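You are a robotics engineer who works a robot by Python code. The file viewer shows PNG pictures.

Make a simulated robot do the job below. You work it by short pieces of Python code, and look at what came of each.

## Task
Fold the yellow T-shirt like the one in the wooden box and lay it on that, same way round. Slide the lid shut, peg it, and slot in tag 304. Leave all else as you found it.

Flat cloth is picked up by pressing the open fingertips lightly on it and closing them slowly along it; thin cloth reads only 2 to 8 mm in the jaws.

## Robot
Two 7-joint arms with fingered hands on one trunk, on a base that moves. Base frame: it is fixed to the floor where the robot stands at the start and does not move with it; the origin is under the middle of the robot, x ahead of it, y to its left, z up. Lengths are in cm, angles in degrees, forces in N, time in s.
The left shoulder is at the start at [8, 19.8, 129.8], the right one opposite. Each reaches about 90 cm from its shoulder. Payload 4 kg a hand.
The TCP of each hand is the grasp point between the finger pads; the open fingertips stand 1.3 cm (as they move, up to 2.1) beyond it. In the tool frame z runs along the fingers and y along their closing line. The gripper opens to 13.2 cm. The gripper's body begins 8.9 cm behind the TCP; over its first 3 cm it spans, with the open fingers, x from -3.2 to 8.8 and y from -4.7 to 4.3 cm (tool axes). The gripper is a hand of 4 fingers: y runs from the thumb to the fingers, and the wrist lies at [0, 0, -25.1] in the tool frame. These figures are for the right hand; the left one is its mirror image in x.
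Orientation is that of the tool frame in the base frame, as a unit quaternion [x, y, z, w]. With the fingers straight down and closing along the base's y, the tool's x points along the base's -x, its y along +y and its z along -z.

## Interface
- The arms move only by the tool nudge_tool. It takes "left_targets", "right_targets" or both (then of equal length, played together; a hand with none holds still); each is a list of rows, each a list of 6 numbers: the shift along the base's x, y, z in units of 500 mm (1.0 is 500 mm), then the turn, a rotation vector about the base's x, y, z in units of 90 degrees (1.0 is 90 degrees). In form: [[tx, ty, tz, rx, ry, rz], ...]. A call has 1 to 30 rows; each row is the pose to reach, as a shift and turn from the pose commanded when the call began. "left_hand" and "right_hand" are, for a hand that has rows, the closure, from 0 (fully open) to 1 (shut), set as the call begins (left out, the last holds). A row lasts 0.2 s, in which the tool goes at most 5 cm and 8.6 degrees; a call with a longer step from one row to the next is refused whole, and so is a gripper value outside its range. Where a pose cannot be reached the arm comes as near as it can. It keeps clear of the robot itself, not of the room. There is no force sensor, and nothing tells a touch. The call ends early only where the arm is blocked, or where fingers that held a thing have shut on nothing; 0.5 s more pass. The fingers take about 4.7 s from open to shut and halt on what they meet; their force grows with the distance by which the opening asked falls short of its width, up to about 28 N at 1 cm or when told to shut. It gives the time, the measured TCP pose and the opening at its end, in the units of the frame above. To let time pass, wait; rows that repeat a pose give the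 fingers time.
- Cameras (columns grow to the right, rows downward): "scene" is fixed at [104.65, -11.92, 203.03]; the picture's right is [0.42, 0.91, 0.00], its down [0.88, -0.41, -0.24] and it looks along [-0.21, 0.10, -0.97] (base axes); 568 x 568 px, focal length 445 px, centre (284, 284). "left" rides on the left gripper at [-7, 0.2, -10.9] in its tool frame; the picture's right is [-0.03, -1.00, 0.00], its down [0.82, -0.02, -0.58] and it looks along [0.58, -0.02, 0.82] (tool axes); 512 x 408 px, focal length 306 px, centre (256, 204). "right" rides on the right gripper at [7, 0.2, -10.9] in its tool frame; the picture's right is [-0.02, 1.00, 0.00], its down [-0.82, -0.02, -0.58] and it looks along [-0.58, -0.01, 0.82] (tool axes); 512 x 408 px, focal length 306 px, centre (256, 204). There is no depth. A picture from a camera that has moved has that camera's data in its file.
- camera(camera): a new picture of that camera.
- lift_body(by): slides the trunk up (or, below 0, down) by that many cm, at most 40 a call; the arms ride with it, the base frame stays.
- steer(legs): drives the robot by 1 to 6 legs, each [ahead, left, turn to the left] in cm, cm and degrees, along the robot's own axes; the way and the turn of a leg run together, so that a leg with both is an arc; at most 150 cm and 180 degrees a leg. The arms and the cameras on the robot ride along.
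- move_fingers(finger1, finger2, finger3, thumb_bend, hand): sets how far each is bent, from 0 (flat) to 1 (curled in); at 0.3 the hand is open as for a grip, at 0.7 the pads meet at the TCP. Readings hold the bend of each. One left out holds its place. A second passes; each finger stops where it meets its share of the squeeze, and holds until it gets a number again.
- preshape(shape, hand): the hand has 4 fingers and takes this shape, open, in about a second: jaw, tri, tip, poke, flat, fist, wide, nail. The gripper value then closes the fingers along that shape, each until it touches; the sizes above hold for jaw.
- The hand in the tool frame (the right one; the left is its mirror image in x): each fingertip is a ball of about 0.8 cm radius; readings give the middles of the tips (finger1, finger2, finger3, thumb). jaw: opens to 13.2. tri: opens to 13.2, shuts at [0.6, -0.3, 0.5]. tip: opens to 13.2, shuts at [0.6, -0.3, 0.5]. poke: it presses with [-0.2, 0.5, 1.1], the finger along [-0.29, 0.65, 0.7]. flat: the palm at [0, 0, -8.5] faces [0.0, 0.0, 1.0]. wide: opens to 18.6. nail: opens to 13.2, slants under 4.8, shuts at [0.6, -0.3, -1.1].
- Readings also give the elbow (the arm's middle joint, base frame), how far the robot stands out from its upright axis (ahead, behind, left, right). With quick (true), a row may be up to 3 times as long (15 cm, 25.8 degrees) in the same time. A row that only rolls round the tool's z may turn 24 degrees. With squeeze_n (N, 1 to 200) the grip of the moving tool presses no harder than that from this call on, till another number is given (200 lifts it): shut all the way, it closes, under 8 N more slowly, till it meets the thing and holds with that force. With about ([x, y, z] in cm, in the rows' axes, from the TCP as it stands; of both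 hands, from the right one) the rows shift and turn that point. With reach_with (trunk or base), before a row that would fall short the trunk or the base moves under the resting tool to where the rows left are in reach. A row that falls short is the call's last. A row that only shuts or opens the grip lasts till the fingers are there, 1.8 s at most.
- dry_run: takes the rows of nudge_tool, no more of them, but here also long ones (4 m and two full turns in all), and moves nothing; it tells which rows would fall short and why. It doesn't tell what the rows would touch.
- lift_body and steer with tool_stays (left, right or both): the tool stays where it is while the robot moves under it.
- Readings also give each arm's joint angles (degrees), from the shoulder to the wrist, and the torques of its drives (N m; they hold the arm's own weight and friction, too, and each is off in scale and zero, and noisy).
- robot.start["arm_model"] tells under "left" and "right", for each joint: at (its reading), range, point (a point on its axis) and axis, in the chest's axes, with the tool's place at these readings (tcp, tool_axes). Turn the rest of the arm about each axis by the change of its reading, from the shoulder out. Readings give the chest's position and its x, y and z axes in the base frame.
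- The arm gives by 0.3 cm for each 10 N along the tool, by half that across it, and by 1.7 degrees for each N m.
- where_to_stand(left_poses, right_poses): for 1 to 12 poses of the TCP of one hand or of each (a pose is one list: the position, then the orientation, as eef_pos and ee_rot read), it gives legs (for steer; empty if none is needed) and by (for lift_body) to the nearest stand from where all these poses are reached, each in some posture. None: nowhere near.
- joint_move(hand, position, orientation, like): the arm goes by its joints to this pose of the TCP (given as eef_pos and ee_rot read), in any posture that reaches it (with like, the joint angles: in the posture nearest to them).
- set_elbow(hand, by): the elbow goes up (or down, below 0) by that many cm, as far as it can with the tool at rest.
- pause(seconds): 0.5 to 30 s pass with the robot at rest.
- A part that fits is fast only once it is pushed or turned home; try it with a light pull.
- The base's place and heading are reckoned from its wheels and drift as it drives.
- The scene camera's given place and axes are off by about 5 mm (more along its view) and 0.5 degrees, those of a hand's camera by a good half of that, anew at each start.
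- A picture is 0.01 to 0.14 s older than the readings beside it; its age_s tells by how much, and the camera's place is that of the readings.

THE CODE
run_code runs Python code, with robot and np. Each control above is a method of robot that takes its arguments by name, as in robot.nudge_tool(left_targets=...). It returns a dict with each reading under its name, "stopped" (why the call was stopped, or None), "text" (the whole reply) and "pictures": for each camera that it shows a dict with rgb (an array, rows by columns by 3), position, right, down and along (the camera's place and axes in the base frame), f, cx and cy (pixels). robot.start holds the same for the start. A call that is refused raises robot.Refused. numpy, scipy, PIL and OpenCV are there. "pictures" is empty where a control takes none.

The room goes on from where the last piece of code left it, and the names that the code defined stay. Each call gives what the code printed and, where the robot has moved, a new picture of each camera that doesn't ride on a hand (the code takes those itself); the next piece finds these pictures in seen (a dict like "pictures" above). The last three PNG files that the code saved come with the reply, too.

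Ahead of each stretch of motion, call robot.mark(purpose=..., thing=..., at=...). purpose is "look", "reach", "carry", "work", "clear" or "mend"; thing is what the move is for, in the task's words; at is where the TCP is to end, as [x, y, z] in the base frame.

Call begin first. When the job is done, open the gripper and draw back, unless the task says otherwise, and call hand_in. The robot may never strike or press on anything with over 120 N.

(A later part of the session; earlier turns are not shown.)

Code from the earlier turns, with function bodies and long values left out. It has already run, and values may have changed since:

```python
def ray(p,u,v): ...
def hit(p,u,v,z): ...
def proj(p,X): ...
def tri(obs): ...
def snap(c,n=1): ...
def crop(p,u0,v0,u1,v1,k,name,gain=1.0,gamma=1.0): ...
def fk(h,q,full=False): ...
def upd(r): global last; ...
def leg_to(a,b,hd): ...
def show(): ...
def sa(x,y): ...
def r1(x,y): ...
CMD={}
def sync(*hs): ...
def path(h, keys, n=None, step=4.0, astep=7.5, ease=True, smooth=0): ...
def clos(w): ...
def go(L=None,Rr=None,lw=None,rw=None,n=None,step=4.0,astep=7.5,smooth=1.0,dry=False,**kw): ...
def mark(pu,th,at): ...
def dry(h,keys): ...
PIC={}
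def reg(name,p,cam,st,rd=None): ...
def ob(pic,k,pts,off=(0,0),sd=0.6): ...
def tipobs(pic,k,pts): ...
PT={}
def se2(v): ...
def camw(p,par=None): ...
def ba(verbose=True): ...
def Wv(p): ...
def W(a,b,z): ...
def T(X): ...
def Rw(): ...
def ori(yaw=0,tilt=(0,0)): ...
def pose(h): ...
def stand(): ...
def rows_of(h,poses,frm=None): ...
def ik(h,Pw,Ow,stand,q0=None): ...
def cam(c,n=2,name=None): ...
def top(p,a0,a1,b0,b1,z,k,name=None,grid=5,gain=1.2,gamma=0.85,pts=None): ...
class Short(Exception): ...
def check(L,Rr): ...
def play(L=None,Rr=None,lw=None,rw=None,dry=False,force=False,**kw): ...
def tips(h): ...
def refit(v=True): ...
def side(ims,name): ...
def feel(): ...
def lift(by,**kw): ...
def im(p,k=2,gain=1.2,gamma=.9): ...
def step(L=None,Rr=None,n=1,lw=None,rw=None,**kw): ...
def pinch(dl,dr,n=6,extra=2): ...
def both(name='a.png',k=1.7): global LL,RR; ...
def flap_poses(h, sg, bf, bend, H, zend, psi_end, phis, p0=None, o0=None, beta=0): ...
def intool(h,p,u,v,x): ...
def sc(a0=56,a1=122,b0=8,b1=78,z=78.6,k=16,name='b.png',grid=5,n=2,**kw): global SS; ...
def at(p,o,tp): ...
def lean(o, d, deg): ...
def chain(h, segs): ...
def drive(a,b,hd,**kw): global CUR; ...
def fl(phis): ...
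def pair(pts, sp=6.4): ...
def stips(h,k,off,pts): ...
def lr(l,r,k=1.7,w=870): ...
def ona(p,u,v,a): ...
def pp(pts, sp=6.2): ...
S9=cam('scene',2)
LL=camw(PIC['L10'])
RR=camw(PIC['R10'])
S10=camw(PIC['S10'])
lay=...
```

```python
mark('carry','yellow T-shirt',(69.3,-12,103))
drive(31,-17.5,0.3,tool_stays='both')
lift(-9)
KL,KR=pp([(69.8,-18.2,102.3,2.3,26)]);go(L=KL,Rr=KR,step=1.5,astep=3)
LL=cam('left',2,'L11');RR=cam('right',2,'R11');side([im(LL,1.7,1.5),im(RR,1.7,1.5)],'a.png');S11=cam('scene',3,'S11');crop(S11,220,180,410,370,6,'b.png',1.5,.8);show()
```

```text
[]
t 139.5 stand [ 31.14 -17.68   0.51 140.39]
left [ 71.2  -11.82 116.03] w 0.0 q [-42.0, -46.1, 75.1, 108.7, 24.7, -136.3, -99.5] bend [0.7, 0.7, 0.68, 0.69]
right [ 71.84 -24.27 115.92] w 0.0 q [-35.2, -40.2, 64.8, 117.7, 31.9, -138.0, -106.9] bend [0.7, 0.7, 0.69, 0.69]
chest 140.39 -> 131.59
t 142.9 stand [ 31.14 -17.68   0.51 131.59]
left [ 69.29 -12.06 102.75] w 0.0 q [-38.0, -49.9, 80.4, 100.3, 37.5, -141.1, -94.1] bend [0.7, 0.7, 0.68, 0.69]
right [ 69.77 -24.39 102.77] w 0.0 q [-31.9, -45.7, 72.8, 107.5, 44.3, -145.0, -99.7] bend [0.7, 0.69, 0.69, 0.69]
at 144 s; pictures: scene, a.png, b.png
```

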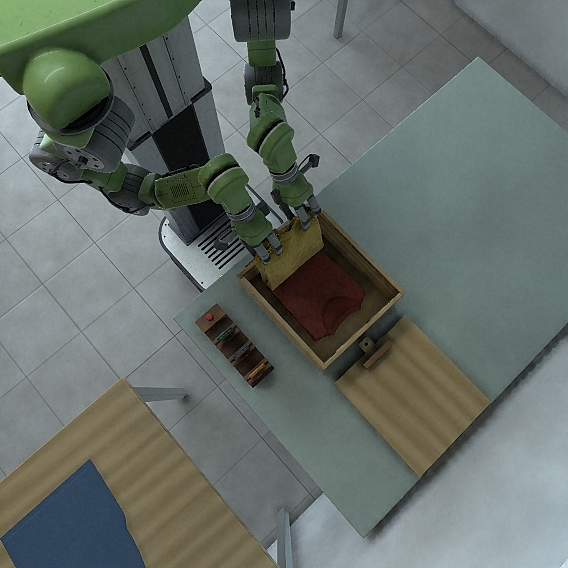

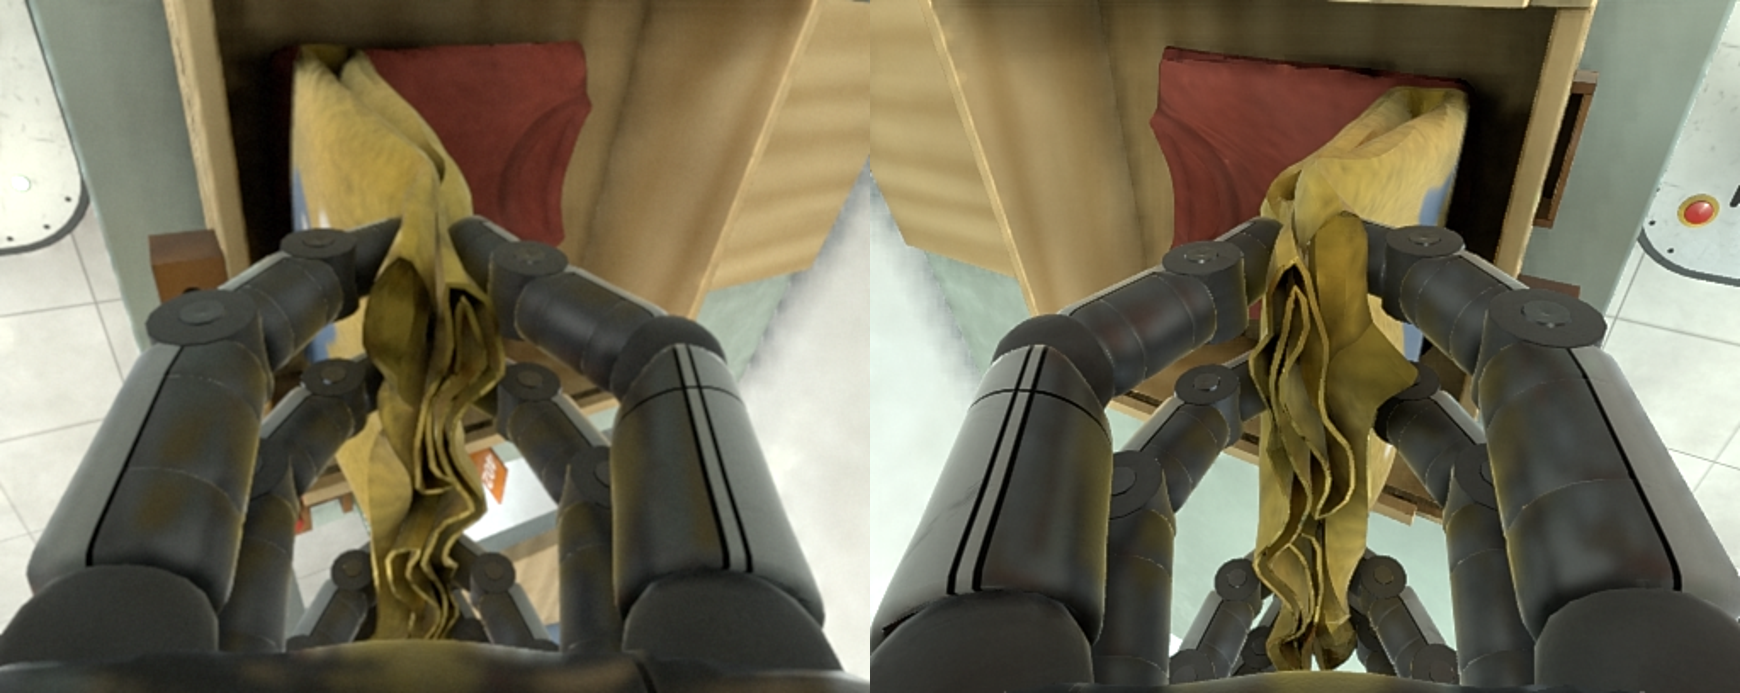

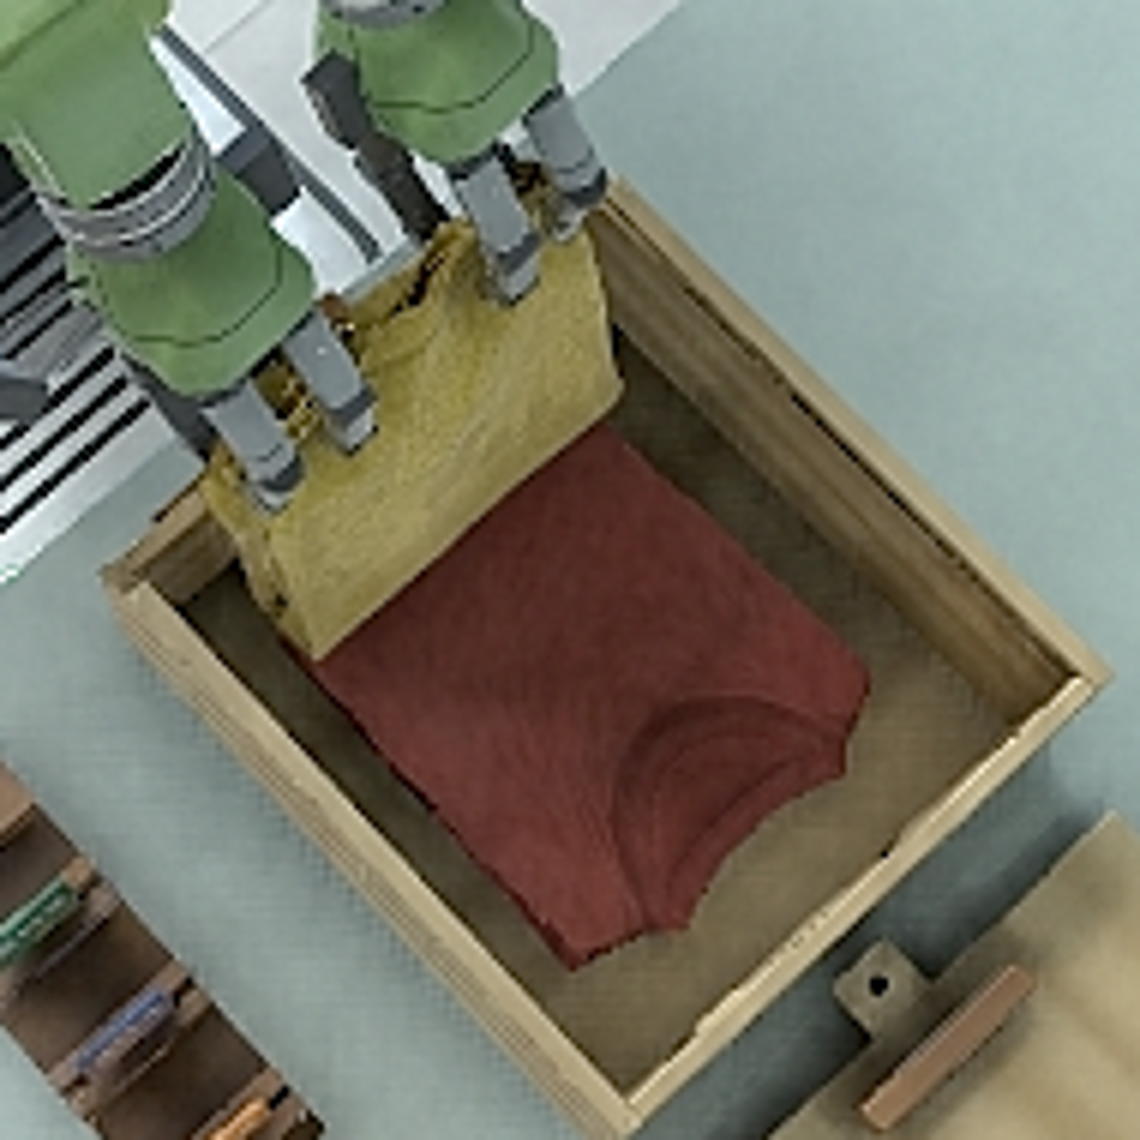

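```python
ob('L11',1.7,dict(colL=(591,103)));ob('R11',1.7,dict(colR=(280,122)))
ob('L11',1.7,dict(redFL=(580,42)),sd=1.5);ob('R11',1.7,dict(redFR=(297,48)),sd=1.5);ob('S11',6,dict(redFL=(868,672),redFR=(575,968)),(220,180),1.)
refit(False);show();print({n:PT[n] for n in ['hole','colL','colR','redFL','redFR']})
LL=camw(PIC['L11']);RR=camw(PIC['R11']);S11=camw(PIC['S11'])
print(tri([(RR,(1397-870)/1.7,88/1.7),(S11,220+318/6,180+658/6)]),tri([(LL,358/1.7,50/1.7),(S11,220+622/6,180+390/6)]))
print([hit(RR,(u-870)/1.7,v/1.7,83) for u,v in [(1397,88),(1465,92)]],[hit(LL,u/1.7,v/1.7,84) for u,v in [(358,50),(298,48)]])
```

```text
cost 31.37966339970837 zt [78.2] +- 0.15073113505924815
t 142.9 stand [ 31.04 -17.28   0.14 131.59]
left [ 69.23 -11.91 102.75] w 0.0 q [-38.0, -49.9, 80.4, 100.3, 37.5, -141.1, -94.1] bend [0.7, 0.7, 0.68, 0.69]
right [ 69.64 -24.24 102.77] w 0.0 q [-31.9, -45.7, 72.8, 107.5, 44.3, -145.0, -99.7] bend [0.7, 0.69, 0.69, 0.69]
{'hole': array([ 64.01, -17.07,  89.52]), 'colL': array([ 93.91, -11.26,  79.65]), 'colR': array([ 94.26, -22.06,  79.43]), 'redFL': array([91.11, -7.22, 80.39]), 'redFR': array([ 91.92, -27.05,  79.19])}
(array([ 73.74, -26.4 ,  83.27]), [array([-0.1,  1.1]), array([-0.2,  0.2])]) (array([73.92, -7.46, 84.53]), [array([ 0.5, -0.7]), array([-0.2,  0. ])])
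[array([ 73.82, -26.44,  83.  ]), array([ 70.23, -26.51,  83.  ])] [array([74.06, -7.56, 84.  ]), array([71.03, -7.52, 84.  ])]
at 144 s; pictures: none, as the robot has not moved
```

```python
KL,KR=pp([(68.2,-18.1,101.0,2.3,26),(68.3,-18.1,99.2,2.3,25)])
K2L,K2R=pp([(72.5,-17.9,99.2,2.3,19),(76.8,-17.7,98.5,2.3,12),(80.5,-17.5,97.0,2.3,6),(83.6,-17.3,94.8,2.3,0),(87.1,-17,90.2,2.3,-9),(88.2,-16.85,86,2.3,-14)])
L=chain('left',[(KL,4),(K2L,17)]);Rr_=chain('right',[(KR,4),(K2R,17)])
mark('carry','yellow T-shirt',K2L[-1][0])
play(L,Rr_);show();both();S12=cam('scene',3);crop(S12,220,180,410,370,6,'b.png',1.5,.8)
a=top(LL,64,100,-32,0,82,26,grid=2,gain=1.5);b=top(RR,64,100,-34,-2,82,26,grid=2,gain=1.5);side([a,b],'c.png')
```

```text
t 149.2 stand [ 31.04 -17.28   0.14 131.59]
left [ 88.22 -10.66  86.47] w 0.0 q [-13.4, 31.9, 35.6, 23.3, 51.6, -131.2, -115.7] bend [0.69, 0.69, 0.7, 0.69]
right [ 88.53 -23.    86.47] w 0.0 q [-14.2, 34.9, 29.5, 27.2, 52.2, -133.0, -118.5] bend [0.69, 0.69, 0.7, 0.69]
at 150 s; pictures: scene, a.png, b.png, c.png
```

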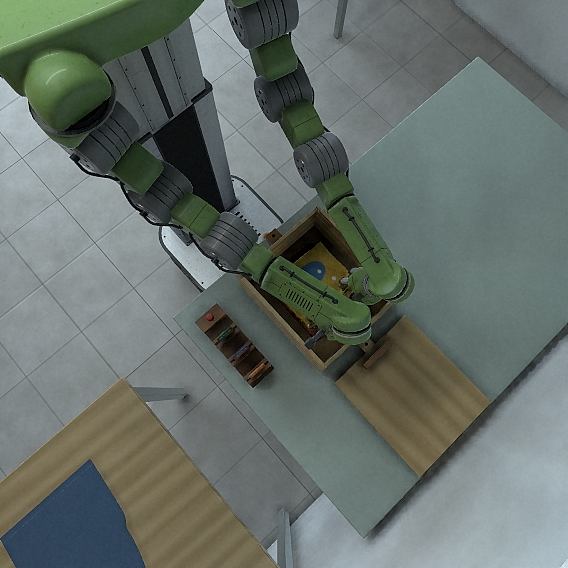

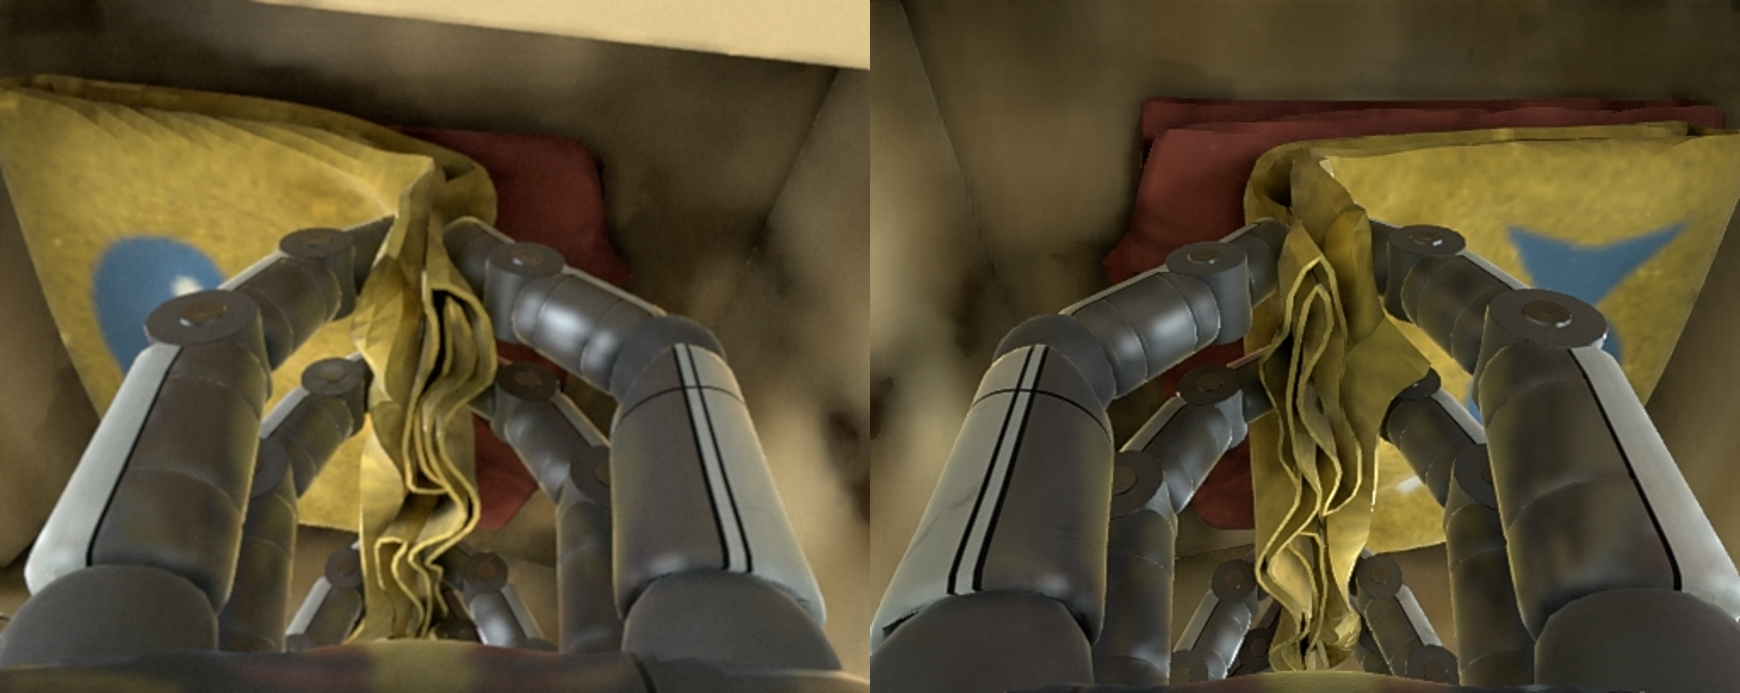

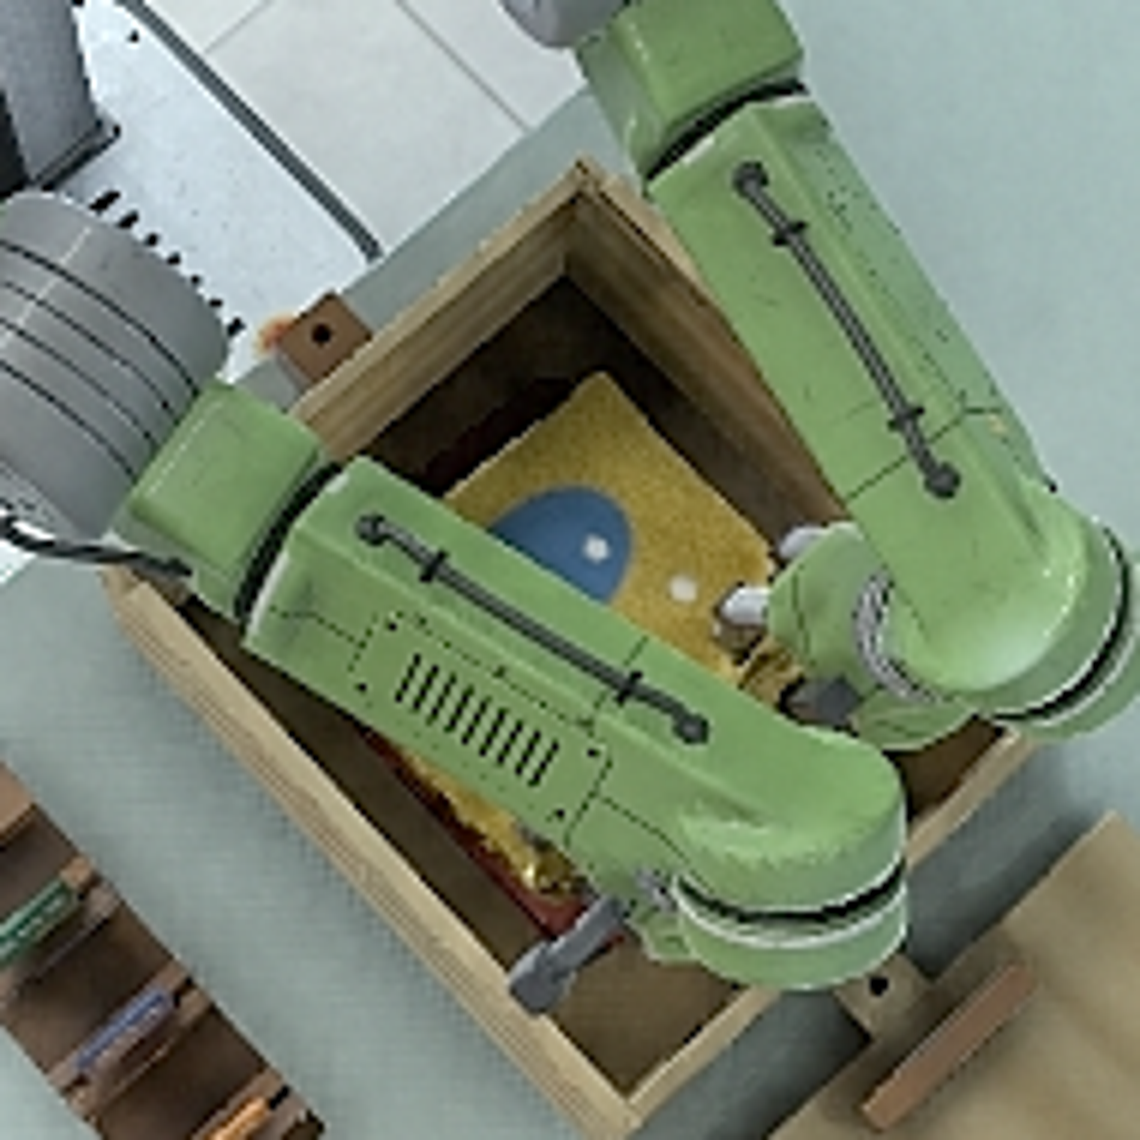

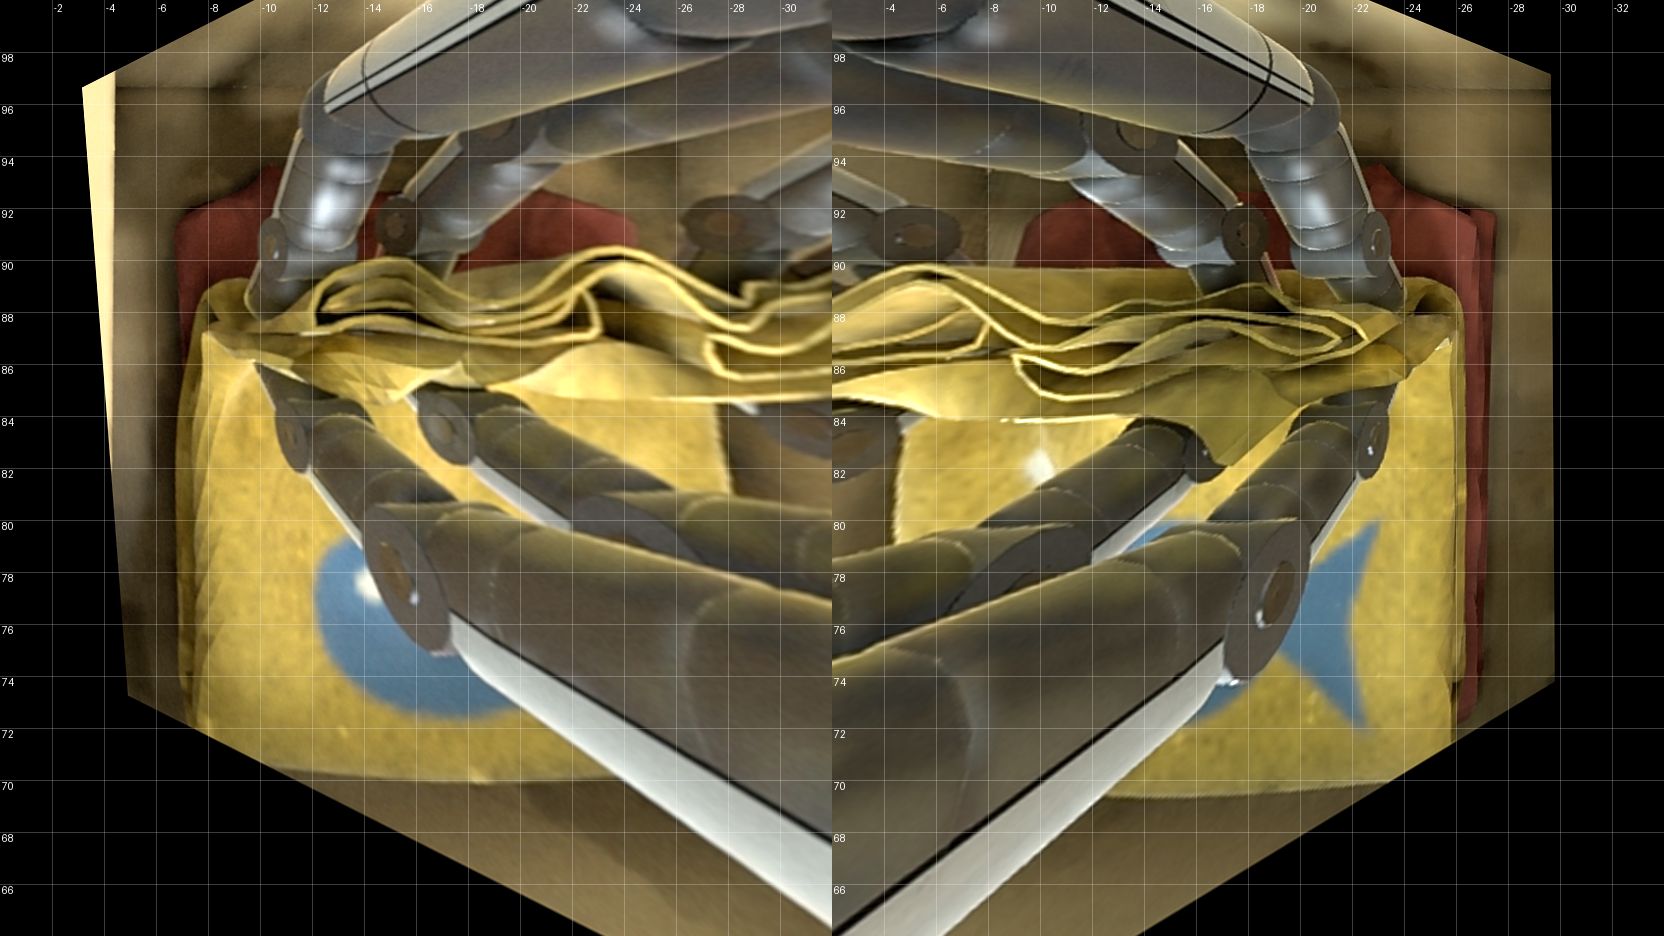

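```python
for z in [82,83,84]:
    print(z,[hit(S12,220+u/6,180+v/6,z) for u,v in [(600,372),(520,437),(445,497)]],[hit(LL,u/1.7,v/1.7,z) for u,v in [(0,160),(50,300),(97,410)]],[hit(RR,(u-870)/1.7,v/1.7,z) for u,v in [(1738,175),(1700,290),(1655,400)]])
top(S12,62,102,-36,2,83,26,'a.png',grid=2,gain=2.0,gamma=.7);
```

```text
82 [array([72.14, -6.8 , 82.  ]), array([ 71.95, -11.84,  82.  ]), array([ 71.73, -16.48,  82.  ])] [array([ 70.63, -10.1 ,  82.  ]), array([ 70.17, -16.28,  82.  ]), array([ 70.19, -22.9 ,  82.  ])] [array([ 70.57, -24.31,  82.  ]), array([ 69.61, -19.28,  82.  ]), array([ 68.95, -12.87,  82.  ])]
83 [array([72.33, -7.1 , 83.  ]), array([ 72.14, -12.1 ,  83.  ]), array([ 71.93, -16.7 ,  83.  ])] [array([71.95, -9.66, 83.  ]), array([ 71.52, -15.43,  83.  ]), array([ 71.53, -21.62,  83.  ])] [array([ 71.92, -24.68,  83.  ]), array([ 71.03, -19.98,  83.  ]), array([ 70.41, -13.99,  83.  ])]
84 [array([72.53, -7.39, 84.  ]), array([ 72.34, -12.35,  84.  ]), array([ 72.13, -16.92,  84.  ])] [array([73.26, -9.21, 84.  ]), array([ 72.86, -14.58,  84.  ]), array([ 72.88, -20.34,  84.  ])] [array([ 73.28, -25.05,  84.  ]), array([ 72.45, -20.68,  84.  ]), array([ 71.87, -15.11,  84.  ])]
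at 150 s; pictures: a.png
```

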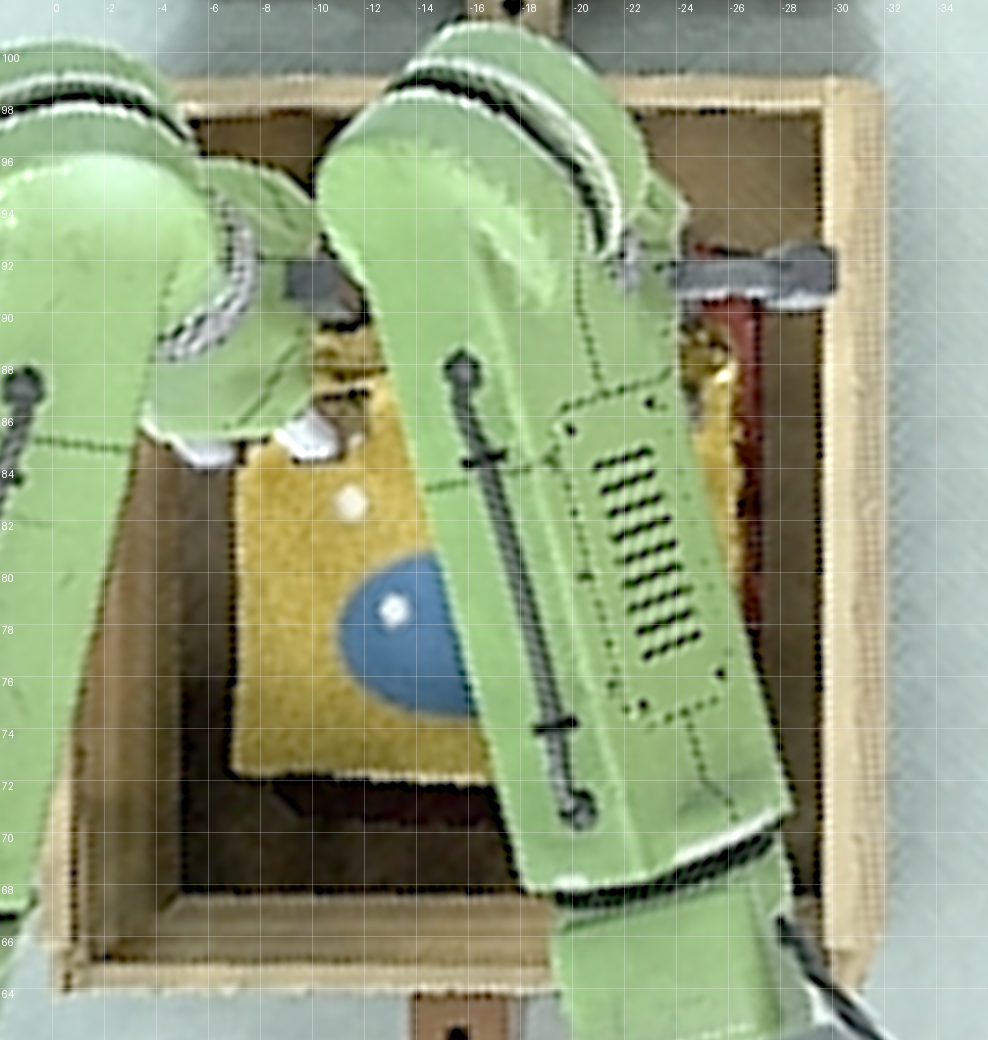

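```python
up=[(86.9,-17,90.2,2.3,-9),(83.2,-17.3,94.8,2.3,0),(76.5,-17.8,98.8,2.3,10),(70,-18.3,101.2,2.3,17),(67.2,-18.4,101.2,2.3,18)]
dn=[(67.0,-18.4,100.4,2.3,18),(67.0,-18.4,98.7,2.3,18)]
fw=[(71,-18.2,98.6,2.3,15),(75,-18.0,97.9,2.3,11),(78.6,-17.8,96.4,2.3,6),(81.6,-17.6,94.3,2.3,0),(85,-17.3,89.8,2.3,-10),(86.2,-17.15,85.6,2.3,-18)]
U,D,F=pp(up),pp(dn),pp(fw)
L=chain('left',[(U[0],11),(D[0],4),(F[0],14)]);Rr_=chain('right',[(U[1],11),(D[1],4),(F[1],14)])
mark('mend','yellow T-shirt',F[0][-1][0])
play(L,Rr_);show();both();S12=cam('scene',3)
top(S12,62,102,-36,2,83,26,'b.png',grid=2,gain=2.0,gamma=.7);
```

```text
t 156.5 stand [ 31.04 -17.28   0.14 131.01]
left [ 86.19 -10.96  86.08] w 0.0 q [-13.8, 30.6, 38.1, 21.3, 56.1, -136.1, -111.7] bend [0.69, 0.69, 0.7, 0.69]
right [ 86.5  -23.27  86.18] w 0.0 q [-14.3, 33.3, 35.3, 20.8, 54.9, -136.3, -116.1] bend [0.68, 0.68, 0.7, 0.69]
at 157 s; pictures: scene, a.png, b.png
```

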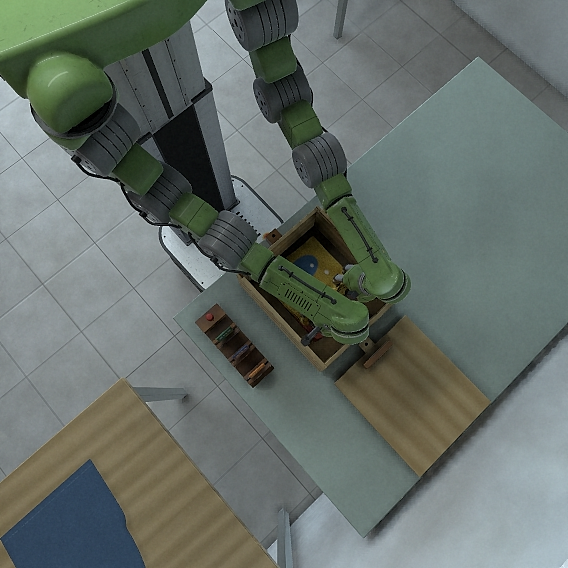

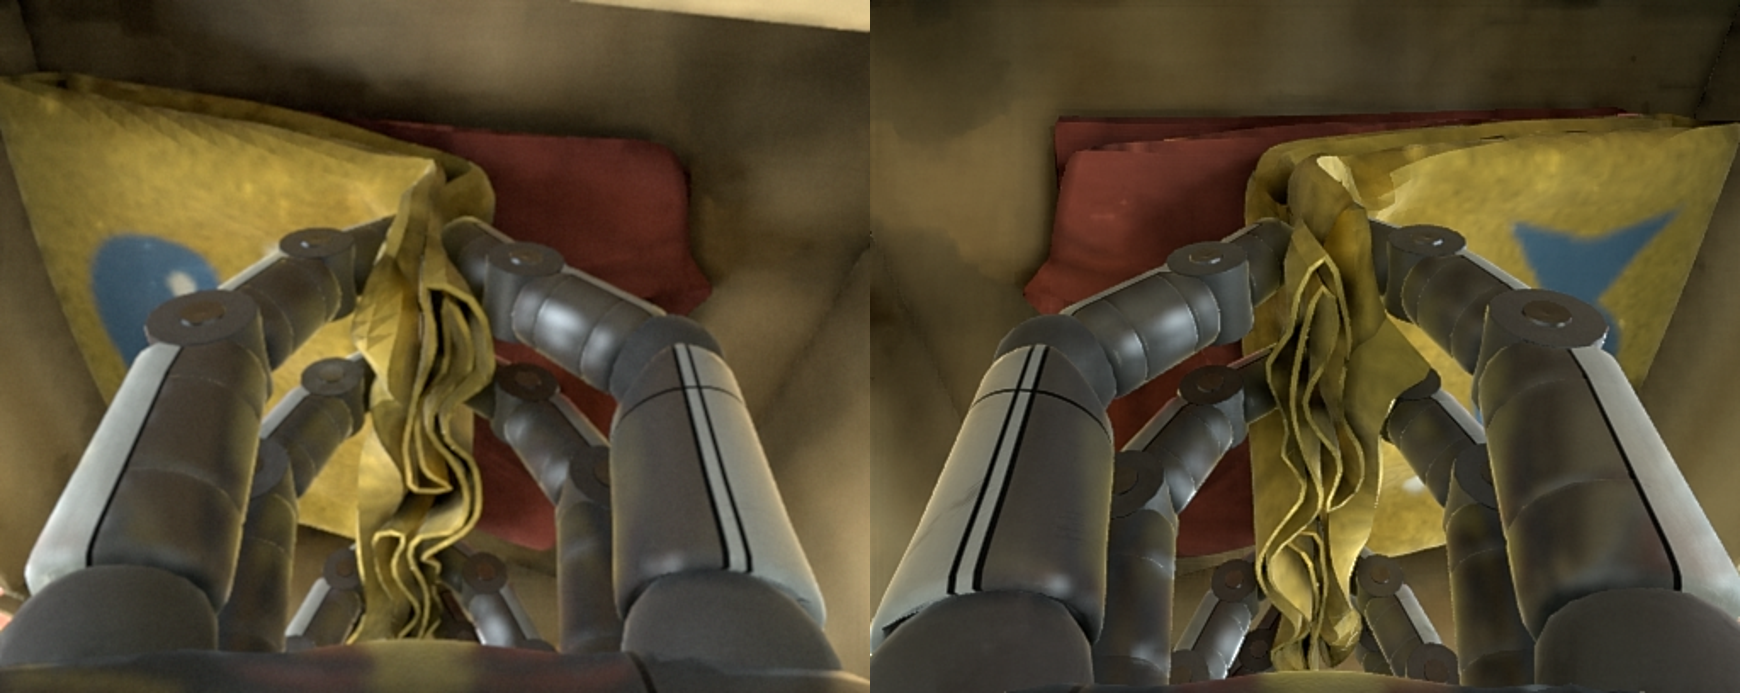

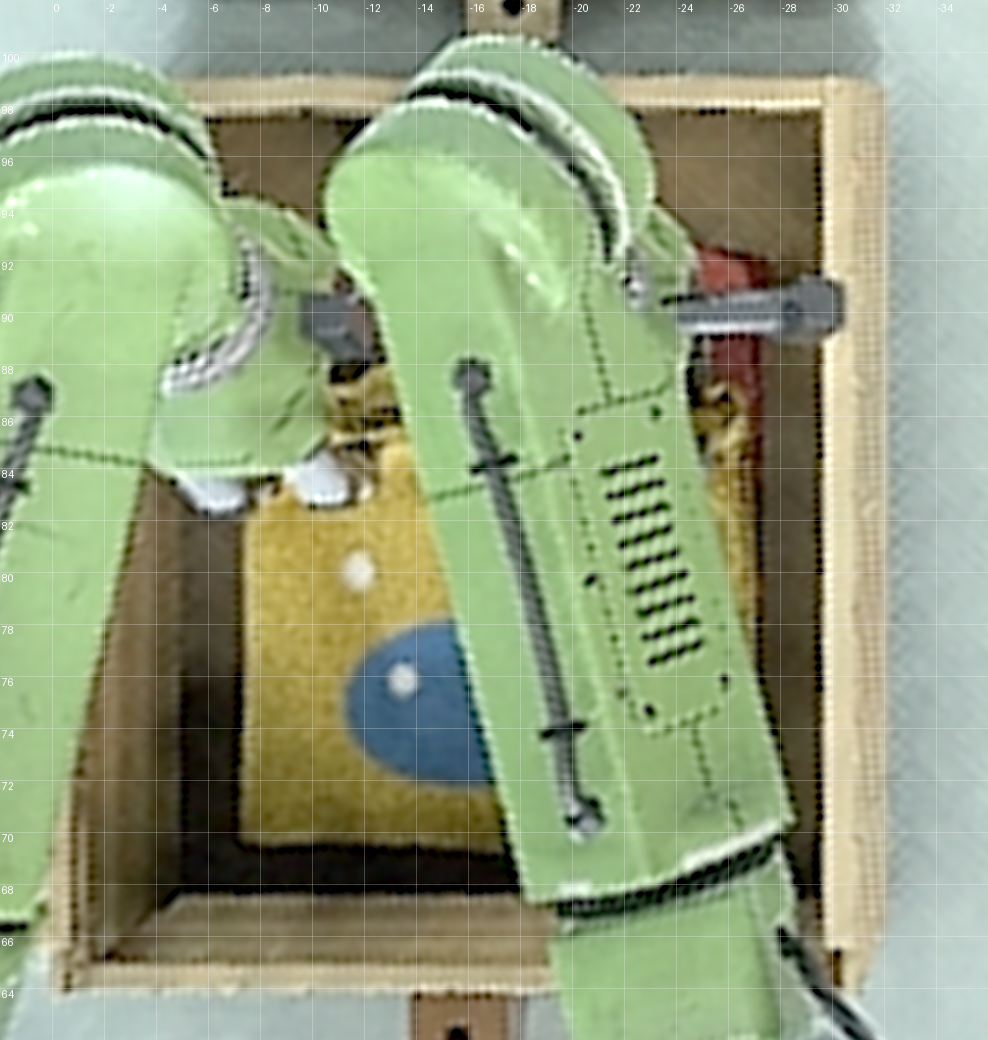

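```python
mark('clear','yellow T-shirt',(88,-11,87))
KL,KR=pp([(87.6,-17.1,85.9,2.3,-14)]);go(L=KL,Rr=KR,n=8,lw=4.5,rw=4.5);show();both();print(tips('left'),tips('right'))
```

```text
t 159.5 stand [ 31.04 -17.28   0.14 131.01]
left [ 87.53 -10.92  86.37] w 2.62 q [-13.8, 29.4, 38.2, 24.7, 53.6, -133.8, -113.4] bend [0.64, 0.64, 0.64, 0.62]
right [ 88.01 -23.27  86.48] w 2.67 q [-14.2, 32.0, 35.4, 24.5, 52.5, -133.6, -118.1] bend [0.65, 0.64, 0.64, 0.61]
[[ 85.56  -9.27  86.36]
 [ 85.68 -12.79  86.35]
 [ 89.3  -12.62  85.54]
 [ 89.3   -8.91  85.44]] [[ 86.28 -25.15  86.47]
 [ 85.99 -21.5   86.51]
 [ 89.58 -21.41  85.61]
 [ 90.03 -24.94  85.56]]
at 160 s; pictures: scene, a.png
```

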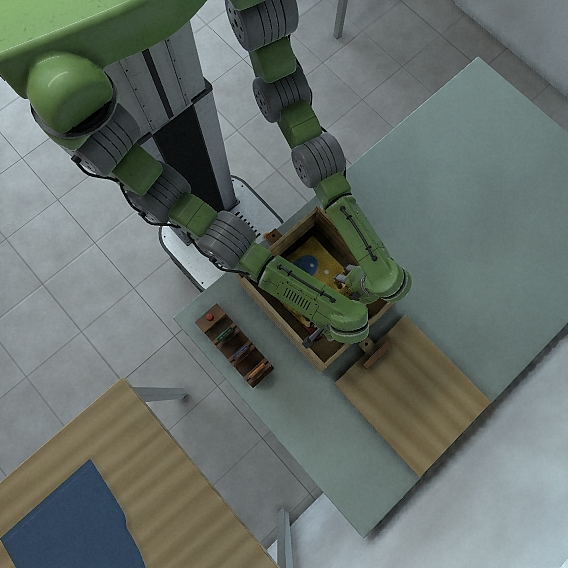

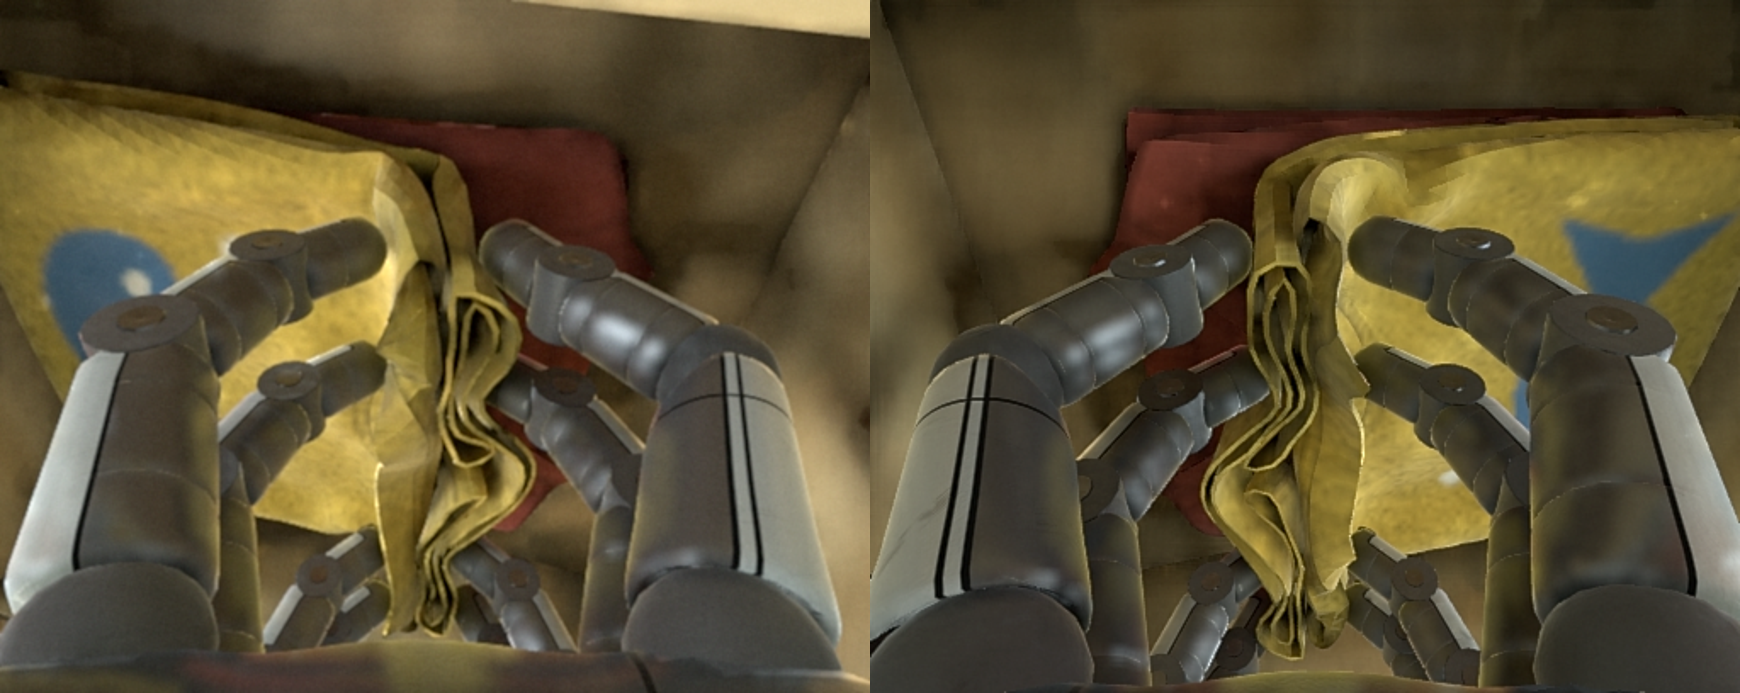

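```python
KL,KR=pp([(89.5,-17.1,86.0,2.3,0),(91.2,-17.1,86.2,2.3,16)])
mark('clear','yellow T-shirt',(91,-11,93))
go(L=KL,Rr=KR,n=8,lw=4.5,rw=4.5);show();both();print(tips('left'),tips('right'))
```

```text
t 161.8 stand [ 31.04 -17.28   0.14 131.01]
left [ 90.81 -10.9   86.65] w 4.5 q [-17.2, 4.4, 44.2, 57.7, 30.8, -110.8, -125.2] bend [0.57, 0.56, 0.57, 0.56]
right [ 91.22 -23.28  86.71] w 4.5 q [-16.5, 5.9, 42.6, 57.9, 32.2, -110.9, -130.5] bend [0.57, 0.56, 0.56, 0.56]
[[ 88.05  -9.23  85.42]
 [ 88.23 -12.81  85.36]
 [ 93.9  -12.54  86.99]
 [ 93.8   -8.87  86.92]] [[ 88.58 -25.2   85.44]
 [ 88.41 -21.61  85.41]
 [ 94.31 -21.41  87.08]
 [ 94.36 -25.    87.11]]
at 162 s; pictures: scene, a.png
```

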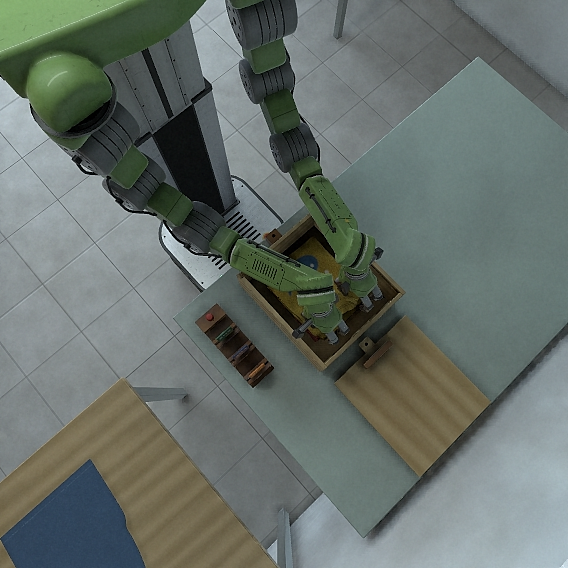

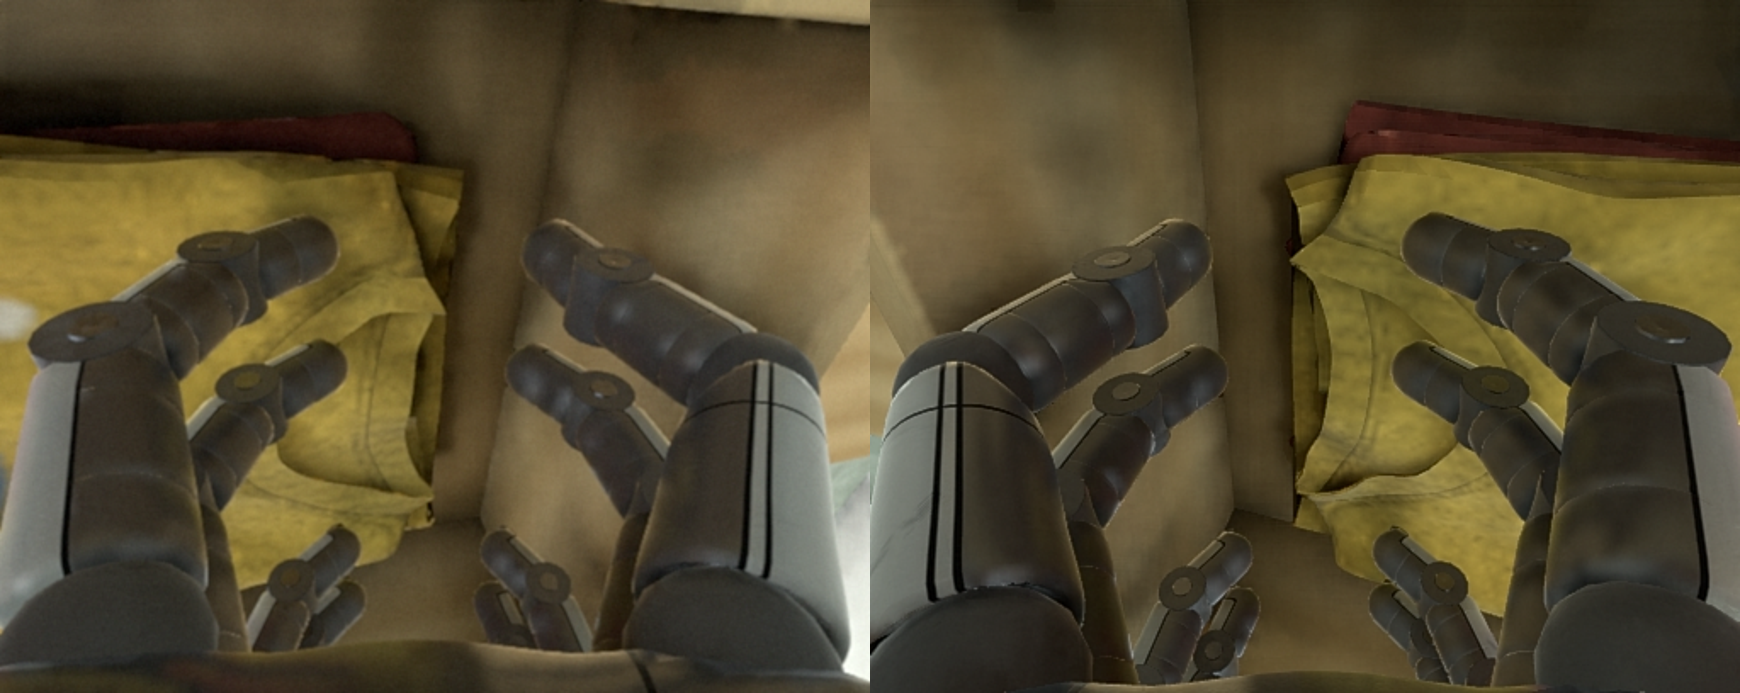

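```python
oR=lean(ori(90),(-1,0),8);oL=lean(ori(-270),(-1,0),16)
KL=[((90.6,-10.9,96.5),CMD['left'][1]),((85,0,98),oL),((76,14,96),lean(ori(-270),(-1,0),25))]
KR=[((90.8,-23.2,96.5),CMD['right'][1]),((92,-21,97.5),oR),((94,-18,97),oR)]
mark('clear','yellow T-shirt',KR[-1][0])
L=chain('left',[(KL[:1],4),(KL[1:],9)]);Rr_=chain('right',[(KR[:1],4),(KR[1:],9)])
play(L,Rr_);show()
LL=cam('left',2,'L13');RR=cam('right',3,'R13');side([im(LL,1.7),im(RR,1.7)],'a.png');S13=cam('scene',3,'S13');top(S13,62,112,-36,2,83,24,'b.png',grid=2,gain=1.7,gamma=.75);
```

```text
t 165.0 stand [ 31.04 -17.28   0.04 131.01]
left [76.   14.02 95.92] w 4.5 q [23.4, -34.5, 61.9, 98.3, 55.5, -128.0, -153.4] bend [0.57, 0.56, 0.56, 0.56]
right [ 93.9  -17.94  97.03] w 4.5 q [-20.3, 26.5, 46.7, 37.7, 43.8, -129.5, -113.9] bend [0.57, 0.56, 0.56, 0.56]
at 165 s; pictures: scene, a.png, b.png
```

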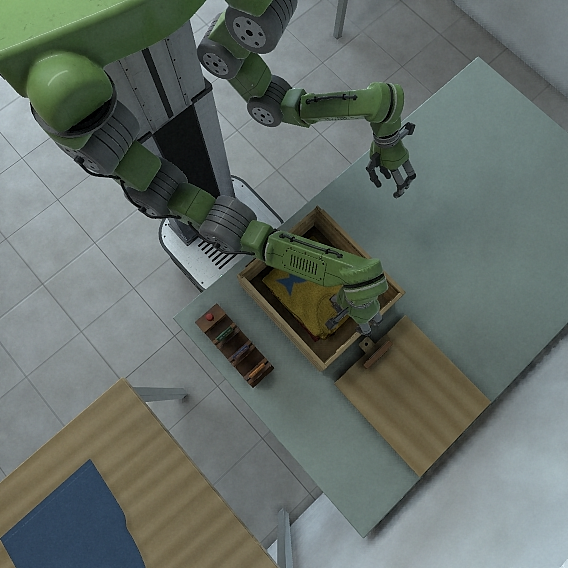

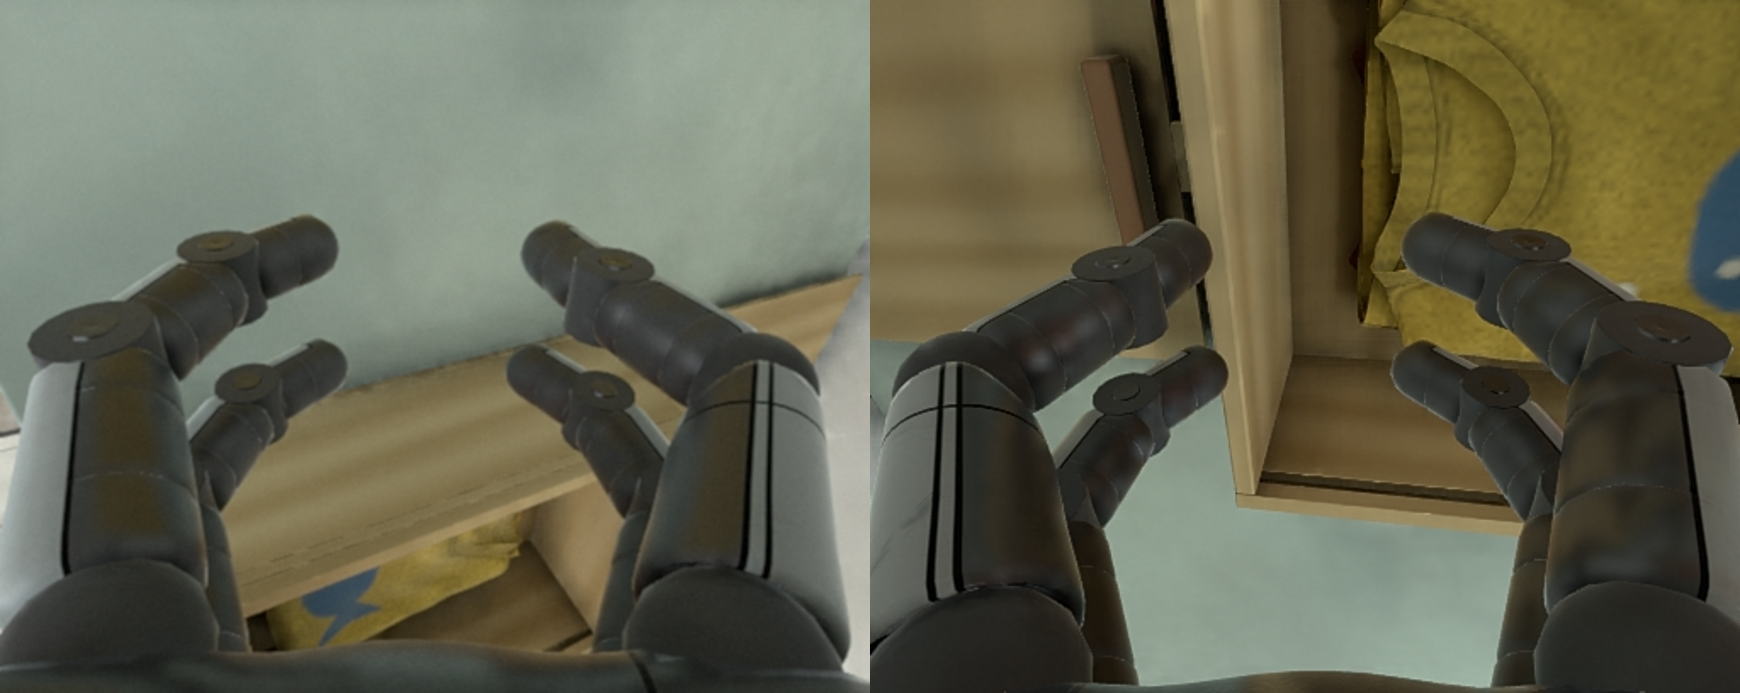

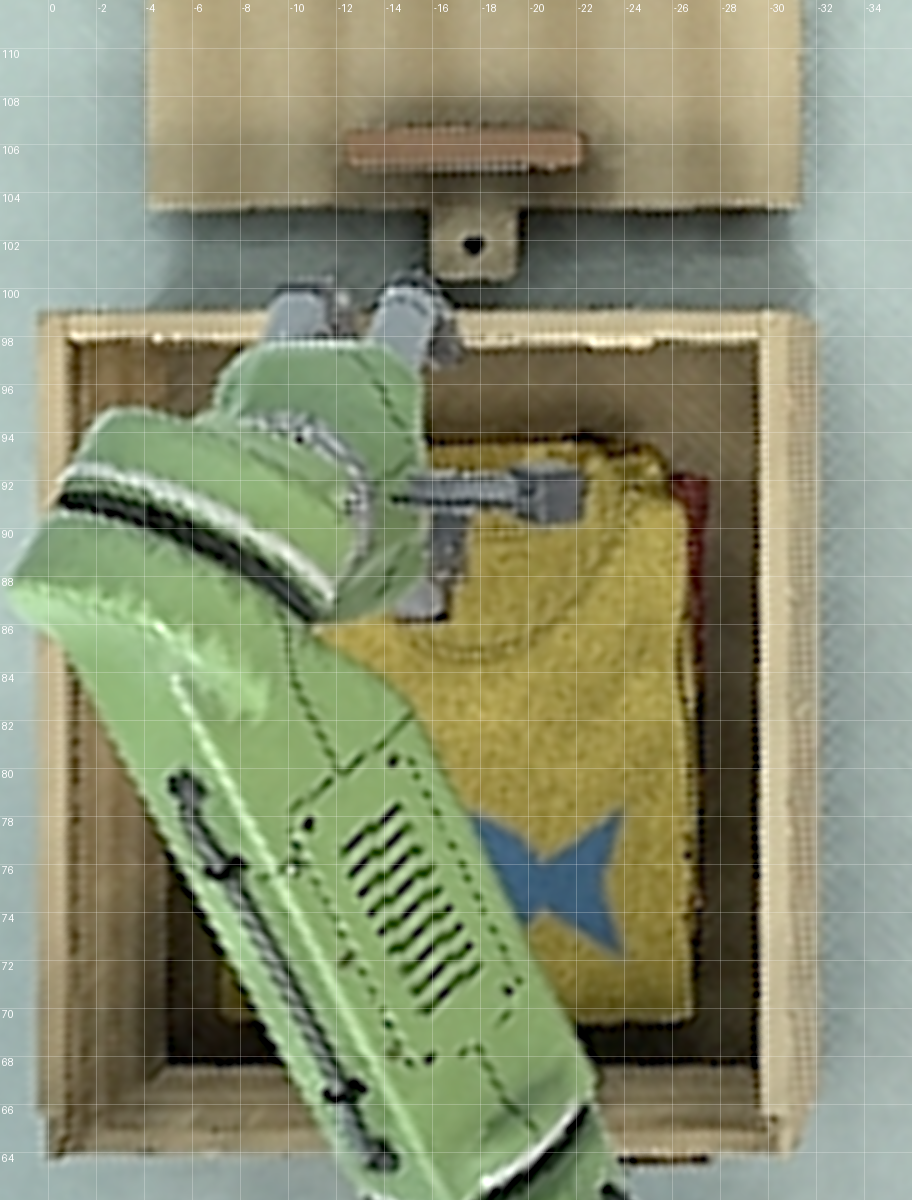

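```python
crop(RR,100,0,260,160,7,'a.png',1.8,.75);crop(RR,190,190,400,330,6,'b.png',1.6,.8);crop(camw(PIC['S0']),335,305,425,395,12,'c.png',1.5,.8)
```

```text
at 165 s; pictures: a.png, b.png, c.png
```

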